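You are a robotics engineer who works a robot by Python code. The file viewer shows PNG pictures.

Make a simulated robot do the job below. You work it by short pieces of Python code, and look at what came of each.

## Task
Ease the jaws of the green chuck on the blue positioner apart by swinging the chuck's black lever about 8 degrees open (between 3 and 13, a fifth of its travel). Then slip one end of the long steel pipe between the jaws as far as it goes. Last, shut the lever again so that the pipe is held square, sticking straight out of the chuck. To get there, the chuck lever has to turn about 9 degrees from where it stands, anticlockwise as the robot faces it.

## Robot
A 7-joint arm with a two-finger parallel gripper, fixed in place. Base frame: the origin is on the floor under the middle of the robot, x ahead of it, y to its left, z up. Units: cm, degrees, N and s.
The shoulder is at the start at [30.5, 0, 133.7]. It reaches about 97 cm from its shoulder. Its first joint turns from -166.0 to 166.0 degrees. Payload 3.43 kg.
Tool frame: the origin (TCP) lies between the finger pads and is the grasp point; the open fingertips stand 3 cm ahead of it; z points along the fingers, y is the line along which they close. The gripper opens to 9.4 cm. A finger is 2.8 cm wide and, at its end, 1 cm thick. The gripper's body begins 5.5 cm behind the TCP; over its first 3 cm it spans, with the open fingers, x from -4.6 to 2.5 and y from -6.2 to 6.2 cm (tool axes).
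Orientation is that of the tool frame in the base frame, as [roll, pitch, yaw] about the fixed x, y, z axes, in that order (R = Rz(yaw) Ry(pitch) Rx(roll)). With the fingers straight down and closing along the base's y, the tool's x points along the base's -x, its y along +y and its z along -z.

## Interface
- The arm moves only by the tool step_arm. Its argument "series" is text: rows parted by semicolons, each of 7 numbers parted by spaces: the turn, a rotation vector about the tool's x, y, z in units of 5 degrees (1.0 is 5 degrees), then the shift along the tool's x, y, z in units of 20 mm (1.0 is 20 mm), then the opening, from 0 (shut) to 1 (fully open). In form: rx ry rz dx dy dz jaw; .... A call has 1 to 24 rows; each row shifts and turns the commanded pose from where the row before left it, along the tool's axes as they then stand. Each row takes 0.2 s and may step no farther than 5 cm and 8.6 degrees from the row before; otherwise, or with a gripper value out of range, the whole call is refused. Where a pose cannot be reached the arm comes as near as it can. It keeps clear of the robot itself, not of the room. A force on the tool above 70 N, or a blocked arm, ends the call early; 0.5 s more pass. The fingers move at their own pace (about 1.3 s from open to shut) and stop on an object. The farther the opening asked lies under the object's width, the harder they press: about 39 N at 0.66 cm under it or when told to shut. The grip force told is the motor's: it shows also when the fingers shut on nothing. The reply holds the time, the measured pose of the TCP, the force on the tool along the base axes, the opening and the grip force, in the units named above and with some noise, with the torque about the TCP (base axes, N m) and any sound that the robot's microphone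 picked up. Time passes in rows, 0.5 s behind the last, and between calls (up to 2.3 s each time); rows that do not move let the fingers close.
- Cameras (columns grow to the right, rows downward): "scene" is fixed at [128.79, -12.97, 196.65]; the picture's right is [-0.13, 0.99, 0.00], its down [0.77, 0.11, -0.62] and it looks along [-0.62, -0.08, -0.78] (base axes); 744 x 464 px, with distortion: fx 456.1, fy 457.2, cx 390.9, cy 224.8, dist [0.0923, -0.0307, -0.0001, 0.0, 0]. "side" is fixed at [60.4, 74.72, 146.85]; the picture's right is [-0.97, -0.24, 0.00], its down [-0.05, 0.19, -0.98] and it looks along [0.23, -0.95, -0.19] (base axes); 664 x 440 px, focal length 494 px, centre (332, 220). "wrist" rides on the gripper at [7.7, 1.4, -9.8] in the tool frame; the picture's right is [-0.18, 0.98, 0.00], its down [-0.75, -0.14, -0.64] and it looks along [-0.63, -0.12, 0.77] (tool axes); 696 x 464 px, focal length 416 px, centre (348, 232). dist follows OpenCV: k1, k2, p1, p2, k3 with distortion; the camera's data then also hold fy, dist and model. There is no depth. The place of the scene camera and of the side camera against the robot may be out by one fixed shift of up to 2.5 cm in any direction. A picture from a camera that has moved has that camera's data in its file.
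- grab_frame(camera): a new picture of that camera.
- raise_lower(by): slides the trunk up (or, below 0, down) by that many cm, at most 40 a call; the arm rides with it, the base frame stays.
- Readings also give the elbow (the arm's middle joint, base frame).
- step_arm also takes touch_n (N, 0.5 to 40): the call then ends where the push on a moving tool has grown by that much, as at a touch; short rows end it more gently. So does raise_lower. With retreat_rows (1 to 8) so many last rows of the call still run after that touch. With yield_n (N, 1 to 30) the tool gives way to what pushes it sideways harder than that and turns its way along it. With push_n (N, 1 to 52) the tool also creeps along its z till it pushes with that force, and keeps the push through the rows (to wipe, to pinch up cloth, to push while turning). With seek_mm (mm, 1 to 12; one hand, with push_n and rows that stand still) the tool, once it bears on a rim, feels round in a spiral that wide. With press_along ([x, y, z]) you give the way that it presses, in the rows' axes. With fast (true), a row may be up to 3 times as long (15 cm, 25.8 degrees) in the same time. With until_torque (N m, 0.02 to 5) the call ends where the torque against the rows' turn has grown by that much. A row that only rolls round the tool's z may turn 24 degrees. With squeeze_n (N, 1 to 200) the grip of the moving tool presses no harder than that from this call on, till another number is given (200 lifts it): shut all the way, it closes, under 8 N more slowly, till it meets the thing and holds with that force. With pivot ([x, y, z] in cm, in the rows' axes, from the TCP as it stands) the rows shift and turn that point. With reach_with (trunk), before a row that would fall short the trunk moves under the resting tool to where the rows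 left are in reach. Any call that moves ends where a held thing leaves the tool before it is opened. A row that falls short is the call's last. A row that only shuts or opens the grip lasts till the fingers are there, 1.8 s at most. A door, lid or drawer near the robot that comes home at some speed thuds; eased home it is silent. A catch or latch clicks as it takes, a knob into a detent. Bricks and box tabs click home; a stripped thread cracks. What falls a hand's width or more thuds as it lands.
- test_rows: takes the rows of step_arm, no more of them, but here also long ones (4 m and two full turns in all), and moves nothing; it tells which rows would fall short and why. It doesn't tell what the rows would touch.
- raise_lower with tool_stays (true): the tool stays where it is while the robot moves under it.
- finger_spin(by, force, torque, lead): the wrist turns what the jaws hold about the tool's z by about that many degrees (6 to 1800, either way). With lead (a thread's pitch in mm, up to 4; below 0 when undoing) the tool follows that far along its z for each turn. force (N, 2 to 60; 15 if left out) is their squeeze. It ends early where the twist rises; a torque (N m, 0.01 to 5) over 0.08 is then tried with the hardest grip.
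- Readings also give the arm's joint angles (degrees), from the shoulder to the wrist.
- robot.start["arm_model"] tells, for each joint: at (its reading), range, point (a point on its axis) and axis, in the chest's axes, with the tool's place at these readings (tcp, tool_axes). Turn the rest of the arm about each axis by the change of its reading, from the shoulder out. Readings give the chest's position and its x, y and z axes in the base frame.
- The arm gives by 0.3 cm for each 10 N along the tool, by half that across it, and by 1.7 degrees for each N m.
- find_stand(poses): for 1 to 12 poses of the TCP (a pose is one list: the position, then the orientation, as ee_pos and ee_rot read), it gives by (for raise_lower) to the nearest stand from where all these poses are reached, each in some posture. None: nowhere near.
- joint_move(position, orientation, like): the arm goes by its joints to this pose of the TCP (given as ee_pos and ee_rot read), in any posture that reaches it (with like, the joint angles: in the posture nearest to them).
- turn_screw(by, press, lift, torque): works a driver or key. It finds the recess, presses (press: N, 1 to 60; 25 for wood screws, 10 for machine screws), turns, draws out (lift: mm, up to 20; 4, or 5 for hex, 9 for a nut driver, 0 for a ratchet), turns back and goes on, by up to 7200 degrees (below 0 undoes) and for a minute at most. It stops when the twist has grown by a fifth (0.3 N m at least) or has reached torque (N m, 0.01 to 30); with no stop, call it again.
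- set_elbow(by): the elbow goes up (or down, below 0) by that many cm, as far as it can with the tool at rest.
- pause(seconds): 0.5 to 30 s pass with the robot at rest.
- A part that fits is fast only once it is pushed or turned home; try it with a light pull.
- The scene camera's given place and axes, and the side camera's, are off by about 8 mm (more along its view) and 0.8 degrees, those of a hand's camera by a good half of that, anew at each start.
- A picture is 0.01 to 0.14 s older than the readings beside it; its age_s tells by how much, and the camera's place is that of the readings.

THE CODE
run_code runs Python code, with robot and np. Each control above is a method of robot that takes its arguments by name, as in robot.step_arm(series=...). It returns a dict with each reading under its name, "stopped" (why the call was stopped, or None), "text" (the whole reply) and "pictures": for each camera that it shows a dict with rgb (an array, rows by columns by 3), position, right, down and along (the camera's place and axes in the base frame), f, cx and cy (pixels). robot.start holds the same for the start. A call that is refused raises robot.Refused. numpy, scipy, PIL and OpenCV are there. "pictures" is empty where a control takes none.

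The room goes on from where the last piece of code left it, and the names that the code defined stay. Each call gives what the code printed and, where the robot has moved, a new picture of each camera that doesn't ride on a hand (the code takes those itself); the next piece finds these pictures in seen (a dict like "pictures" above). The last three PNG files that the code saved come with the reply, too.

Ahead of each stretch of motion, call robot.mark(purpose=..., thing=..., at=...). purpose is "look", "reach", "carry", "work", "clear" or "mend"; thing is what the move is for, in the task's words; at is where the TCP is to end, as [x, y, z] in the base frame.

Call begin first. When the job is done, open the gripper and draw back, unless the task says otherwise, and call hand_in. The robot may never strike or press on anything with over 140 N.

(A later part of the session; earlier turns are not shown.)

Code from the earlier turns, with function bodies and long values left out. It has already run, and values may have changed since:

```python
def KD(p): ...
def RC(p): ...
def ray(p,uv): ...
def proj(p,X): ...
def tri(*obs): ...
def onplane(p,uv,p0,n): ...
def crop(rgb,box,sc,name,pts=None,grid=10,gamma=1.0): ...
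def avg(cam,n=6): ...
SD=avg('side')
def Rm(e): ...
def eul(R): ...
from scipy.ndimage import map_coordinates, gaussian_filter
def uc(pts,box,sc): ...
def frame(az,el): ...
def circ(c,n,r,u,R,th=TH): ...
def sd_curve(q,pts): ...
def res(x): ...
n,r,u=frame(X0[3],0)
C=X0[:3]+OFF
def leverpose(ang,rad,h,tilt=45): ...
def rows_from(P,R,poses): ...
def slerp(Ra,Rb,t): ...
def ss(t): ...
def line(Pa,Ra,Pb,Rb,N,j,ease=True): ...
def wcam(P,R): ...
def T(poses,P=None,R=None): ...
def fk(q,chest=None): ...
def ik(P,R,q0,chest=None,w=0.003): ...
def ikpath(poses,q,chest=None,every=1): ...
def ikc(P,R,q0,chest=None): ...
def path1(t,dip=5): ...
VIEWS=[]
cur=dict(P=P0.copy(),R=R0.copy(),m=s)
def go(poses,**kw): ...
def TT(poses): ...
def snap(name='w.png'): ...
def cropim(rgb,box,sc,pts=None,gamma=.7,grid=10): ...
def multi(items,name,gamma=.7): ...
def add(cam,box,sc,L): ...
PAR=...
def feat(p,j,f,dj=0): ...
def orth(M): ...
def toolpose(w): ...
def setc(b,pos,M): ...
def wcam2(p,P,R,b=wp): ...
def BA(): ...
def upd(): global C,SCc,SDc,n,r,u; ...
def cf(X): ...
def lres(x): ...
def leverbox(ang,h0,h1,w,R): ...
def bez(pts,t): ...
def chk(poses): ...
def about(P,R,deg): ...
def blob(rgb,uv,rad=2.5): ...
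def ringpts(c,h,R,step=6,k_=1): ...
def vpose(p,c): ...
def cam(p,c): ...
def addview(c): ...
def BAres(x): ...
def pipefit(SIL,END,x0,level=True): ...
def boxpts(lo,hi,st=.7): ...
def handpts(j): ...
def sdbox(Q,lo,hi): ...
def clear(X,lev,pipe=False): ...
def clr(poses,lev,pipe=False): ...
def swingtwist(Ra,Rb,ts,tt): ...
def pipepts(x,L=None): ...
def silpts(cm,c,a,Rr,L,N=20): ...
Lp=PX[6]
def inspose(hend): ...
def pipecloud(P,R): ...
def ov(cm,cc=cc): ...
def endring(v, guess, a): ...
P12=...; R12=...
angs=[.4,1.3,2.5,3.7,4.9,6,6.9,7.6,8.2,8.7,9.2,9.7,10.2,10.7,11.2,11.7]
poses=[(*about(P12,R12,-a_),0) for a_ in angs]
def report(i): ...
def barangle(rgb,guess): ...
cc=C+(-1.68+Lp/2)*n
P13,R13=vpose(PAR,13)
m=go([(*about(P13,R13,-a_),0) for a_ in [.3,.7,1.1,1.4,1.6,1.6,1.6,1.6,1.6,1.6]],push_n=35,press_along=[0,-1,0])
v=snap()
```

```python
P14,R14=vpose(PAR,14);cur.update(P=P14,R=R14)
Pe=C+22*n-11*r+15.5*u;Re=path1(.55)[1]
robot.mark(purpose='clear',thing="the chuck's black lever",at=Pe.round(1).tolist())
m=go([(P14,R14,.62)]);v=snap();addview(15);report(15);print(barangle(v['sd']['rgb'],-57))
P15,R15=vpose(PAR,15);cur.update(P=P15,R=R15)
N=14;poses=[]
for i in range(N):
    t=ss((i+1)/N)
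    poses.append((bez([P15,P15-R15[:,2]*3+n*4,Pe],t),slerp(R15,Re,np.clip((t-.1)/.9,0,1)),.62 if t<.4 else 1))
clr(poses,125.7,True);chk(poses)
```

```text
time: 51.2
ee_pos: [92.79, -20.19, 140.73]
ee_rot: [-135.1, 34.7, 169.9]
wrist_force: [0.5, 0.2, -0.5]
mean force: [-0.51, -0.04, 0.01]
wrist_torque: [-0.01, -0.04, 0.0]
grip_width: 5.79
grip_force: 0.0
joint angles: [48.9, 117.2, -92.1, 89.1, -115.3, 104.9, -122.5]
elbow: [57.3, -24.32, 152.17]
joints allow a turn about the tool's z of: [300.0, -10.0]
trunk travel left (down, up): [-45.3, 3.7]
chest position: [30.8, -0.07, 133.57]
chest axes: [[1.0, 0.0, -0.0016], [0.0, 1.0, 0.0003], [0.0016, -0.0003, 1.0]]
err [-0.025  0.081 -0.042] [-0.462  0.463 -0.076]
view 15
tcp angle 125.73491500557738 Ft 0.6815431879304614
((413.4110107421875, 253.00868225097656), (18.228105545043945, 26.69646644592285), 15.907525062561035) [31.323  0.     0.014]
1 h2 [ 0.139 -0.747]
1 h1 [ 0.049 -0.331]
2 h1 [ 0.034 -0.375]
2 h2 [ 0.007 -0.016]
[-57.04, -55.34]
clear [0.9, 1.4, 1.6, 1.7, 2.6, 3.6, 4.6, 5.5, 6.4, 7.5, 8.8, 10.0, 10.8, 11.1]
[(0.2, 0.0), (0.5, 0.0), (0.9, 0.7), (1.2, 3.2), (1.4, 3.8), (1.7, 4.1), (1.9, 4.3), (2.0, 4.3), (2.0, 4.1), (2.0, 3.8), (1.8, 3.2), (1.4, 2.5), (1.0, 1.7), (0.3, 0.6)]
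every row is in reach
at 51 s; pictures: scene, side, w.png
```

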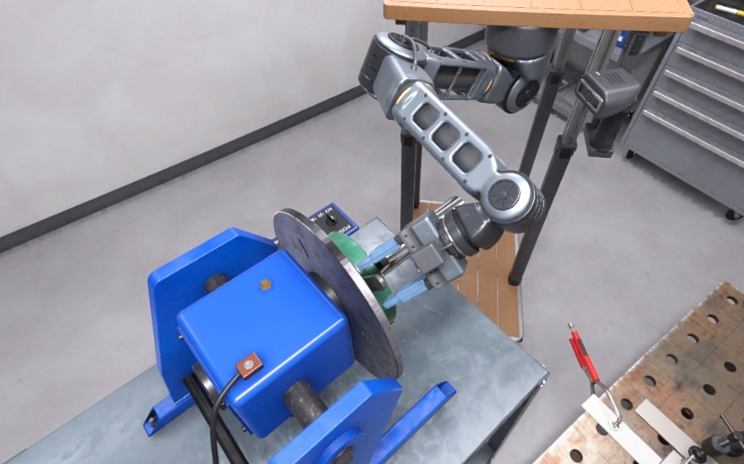

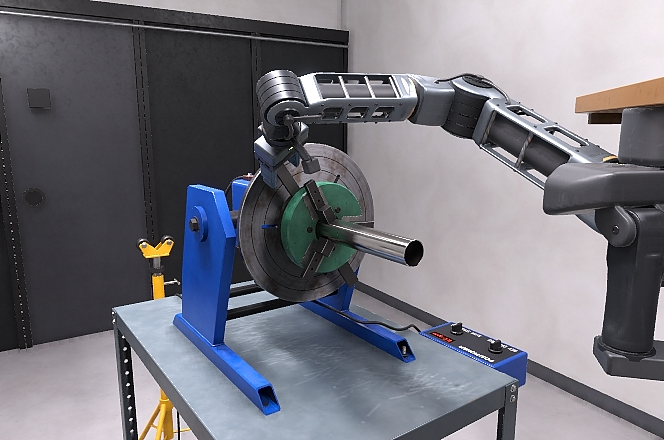

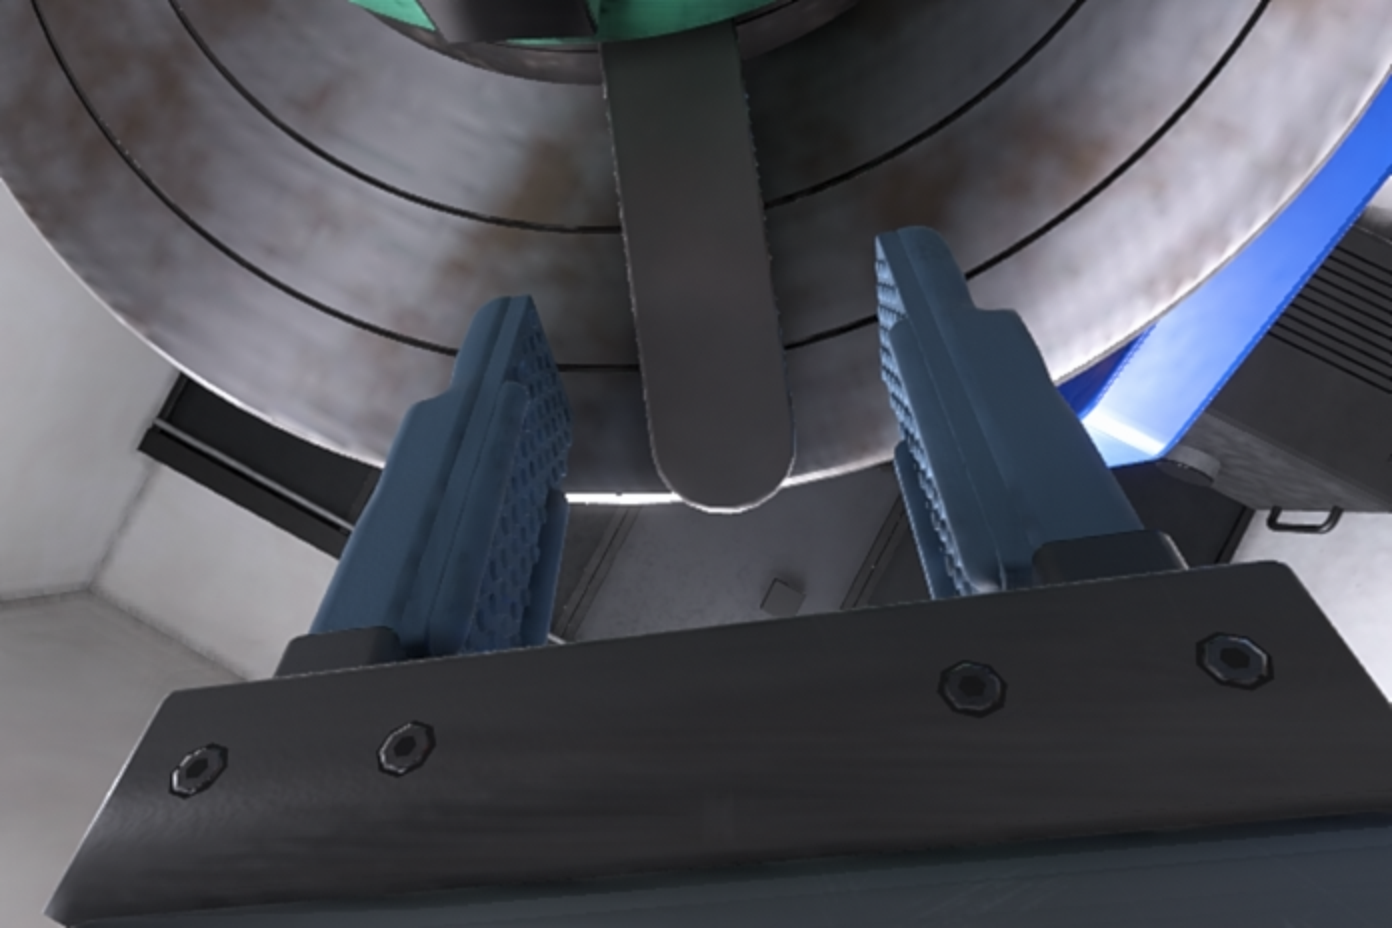

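```python
m=go(poses);v=snap();addview(16);report(16);print(barangle(v['sd']['rgb'],-57))
multi([(VIEWS[9]['sc']['rgb'],(430,180,480,230),12,ov(SCc,cc)),(v['sc']['rgb'],(360,180,480,290),7,ov(SCc,cc))],'a.png')
W=cam(PAR,16);crop(W['rgb'],(0,0,696,464),2,'w.png',pts=silpts(W,C+15*n,n,2.42,14),grid=50)
```

```text
time: 54.3
ee_pos: [79.33, -8.18, 143.02]
ee_rot: [-164.1, 11.1, 164.9]
wrist_force: [-0.4, 0.1, 0.5]
wrist_torque: [0.0, 0.01, 0.01]
grip_width: 9.39
grip_force: 0.0
joint angles: [56.2, 117.4, -71.0, 101.0, -76.2, 111.3, -115.7]
elbow: [53.21, -27.22, 153.46]
joints allow a turn about the tool's z of: [10.0, -50.0]
trunk travel left (down, up): [-45.3, 3.7]
chest position: [30.78, -0.07, 133.62]
chest axes: [[1.0, 0.0, -0.0015], [0.0, 1.0, 0.0003], [0.0015, -0.0003, 1.0]]
err [-0.606 -0.731  0.58 ] [ 0.616 -1.514 -1.108]
view 16
tcp angle 122.25203600806063 Ft -0.4260698985823007
((413.4149475097656, 253.00767517089844), (18.2310733795166, 26.68471336364746), 15.95149040222168) [31.324  0.     0.014]
1 h2 [ 0.119 -0.653]
1 h1 [ 0.048 -0.326]
2 h1 [ 0.036 -0.376]
2 h2 [ 0.007 -0.018]
[-57.04, -55.34]
at 54 s; pictures: scene, side, a.png, w.png
```

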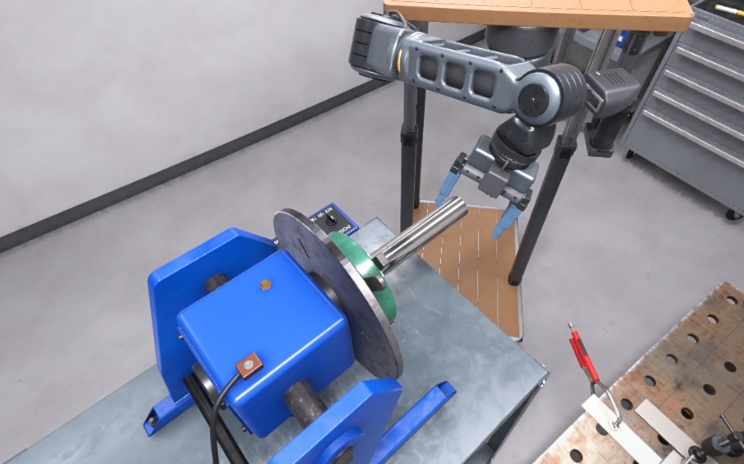

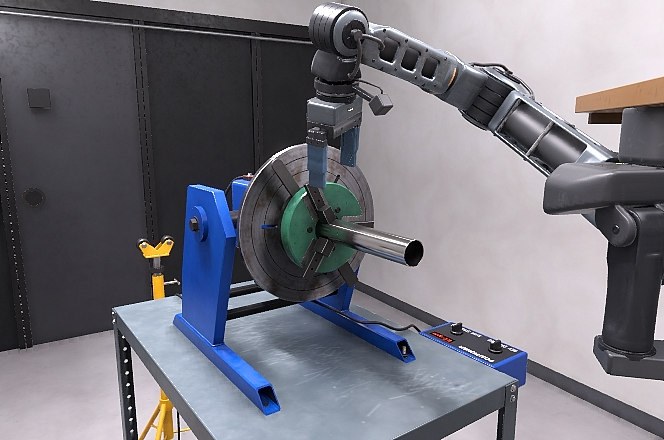

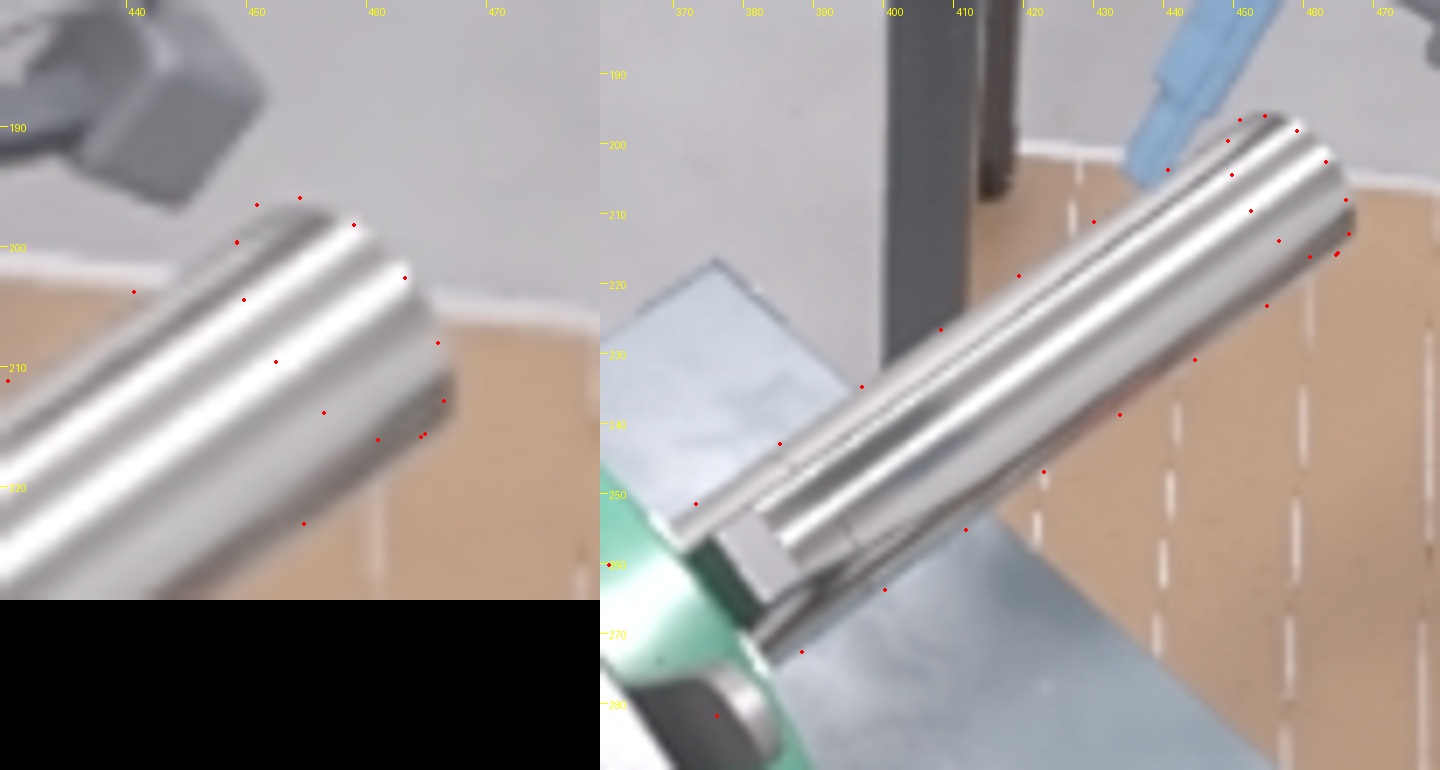

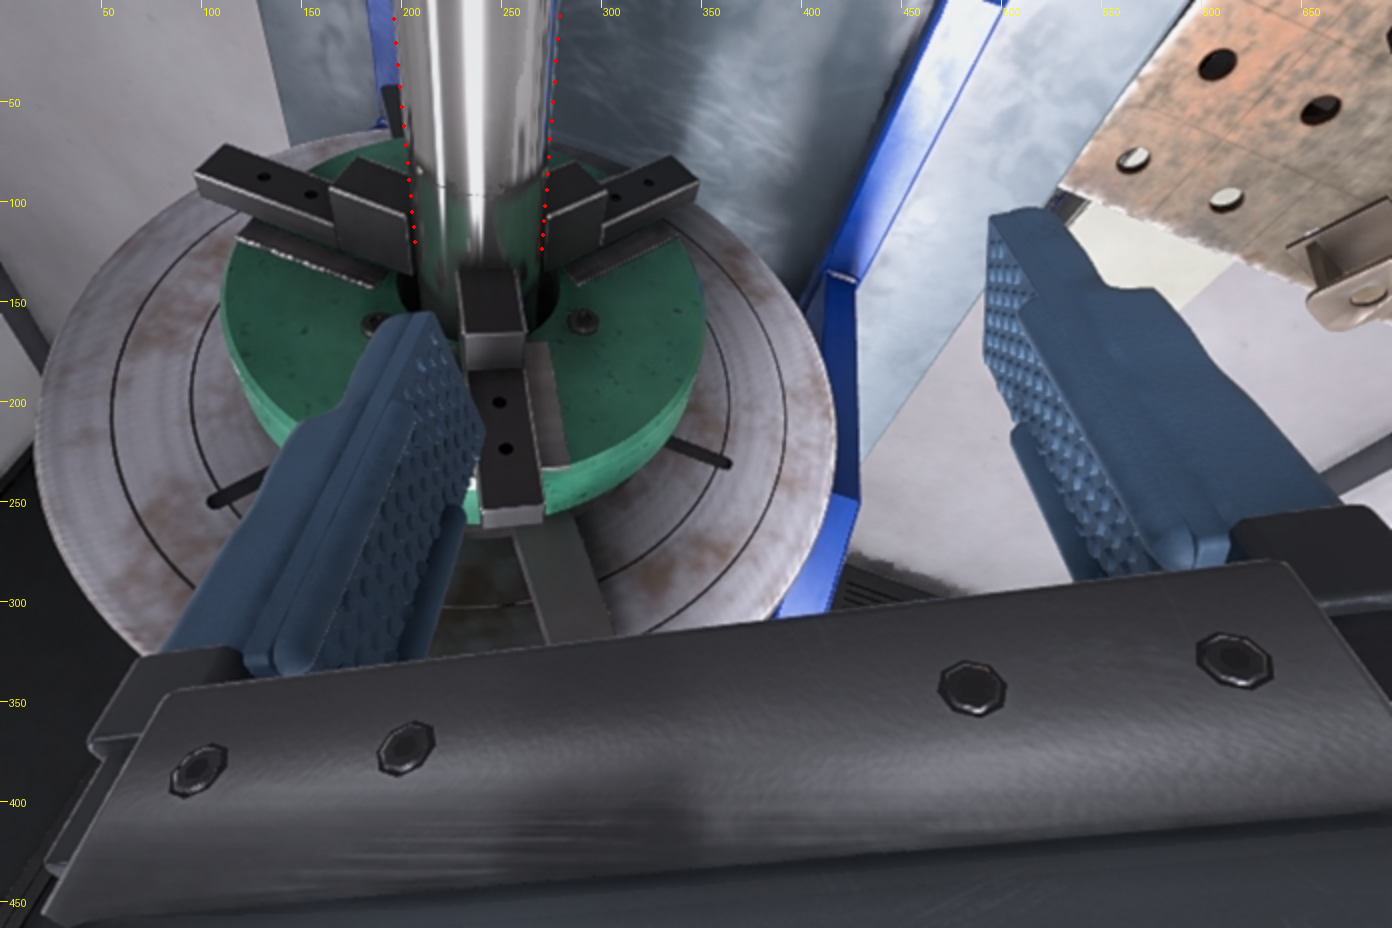

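Request:
hand_in()

```text
Handed in.
```

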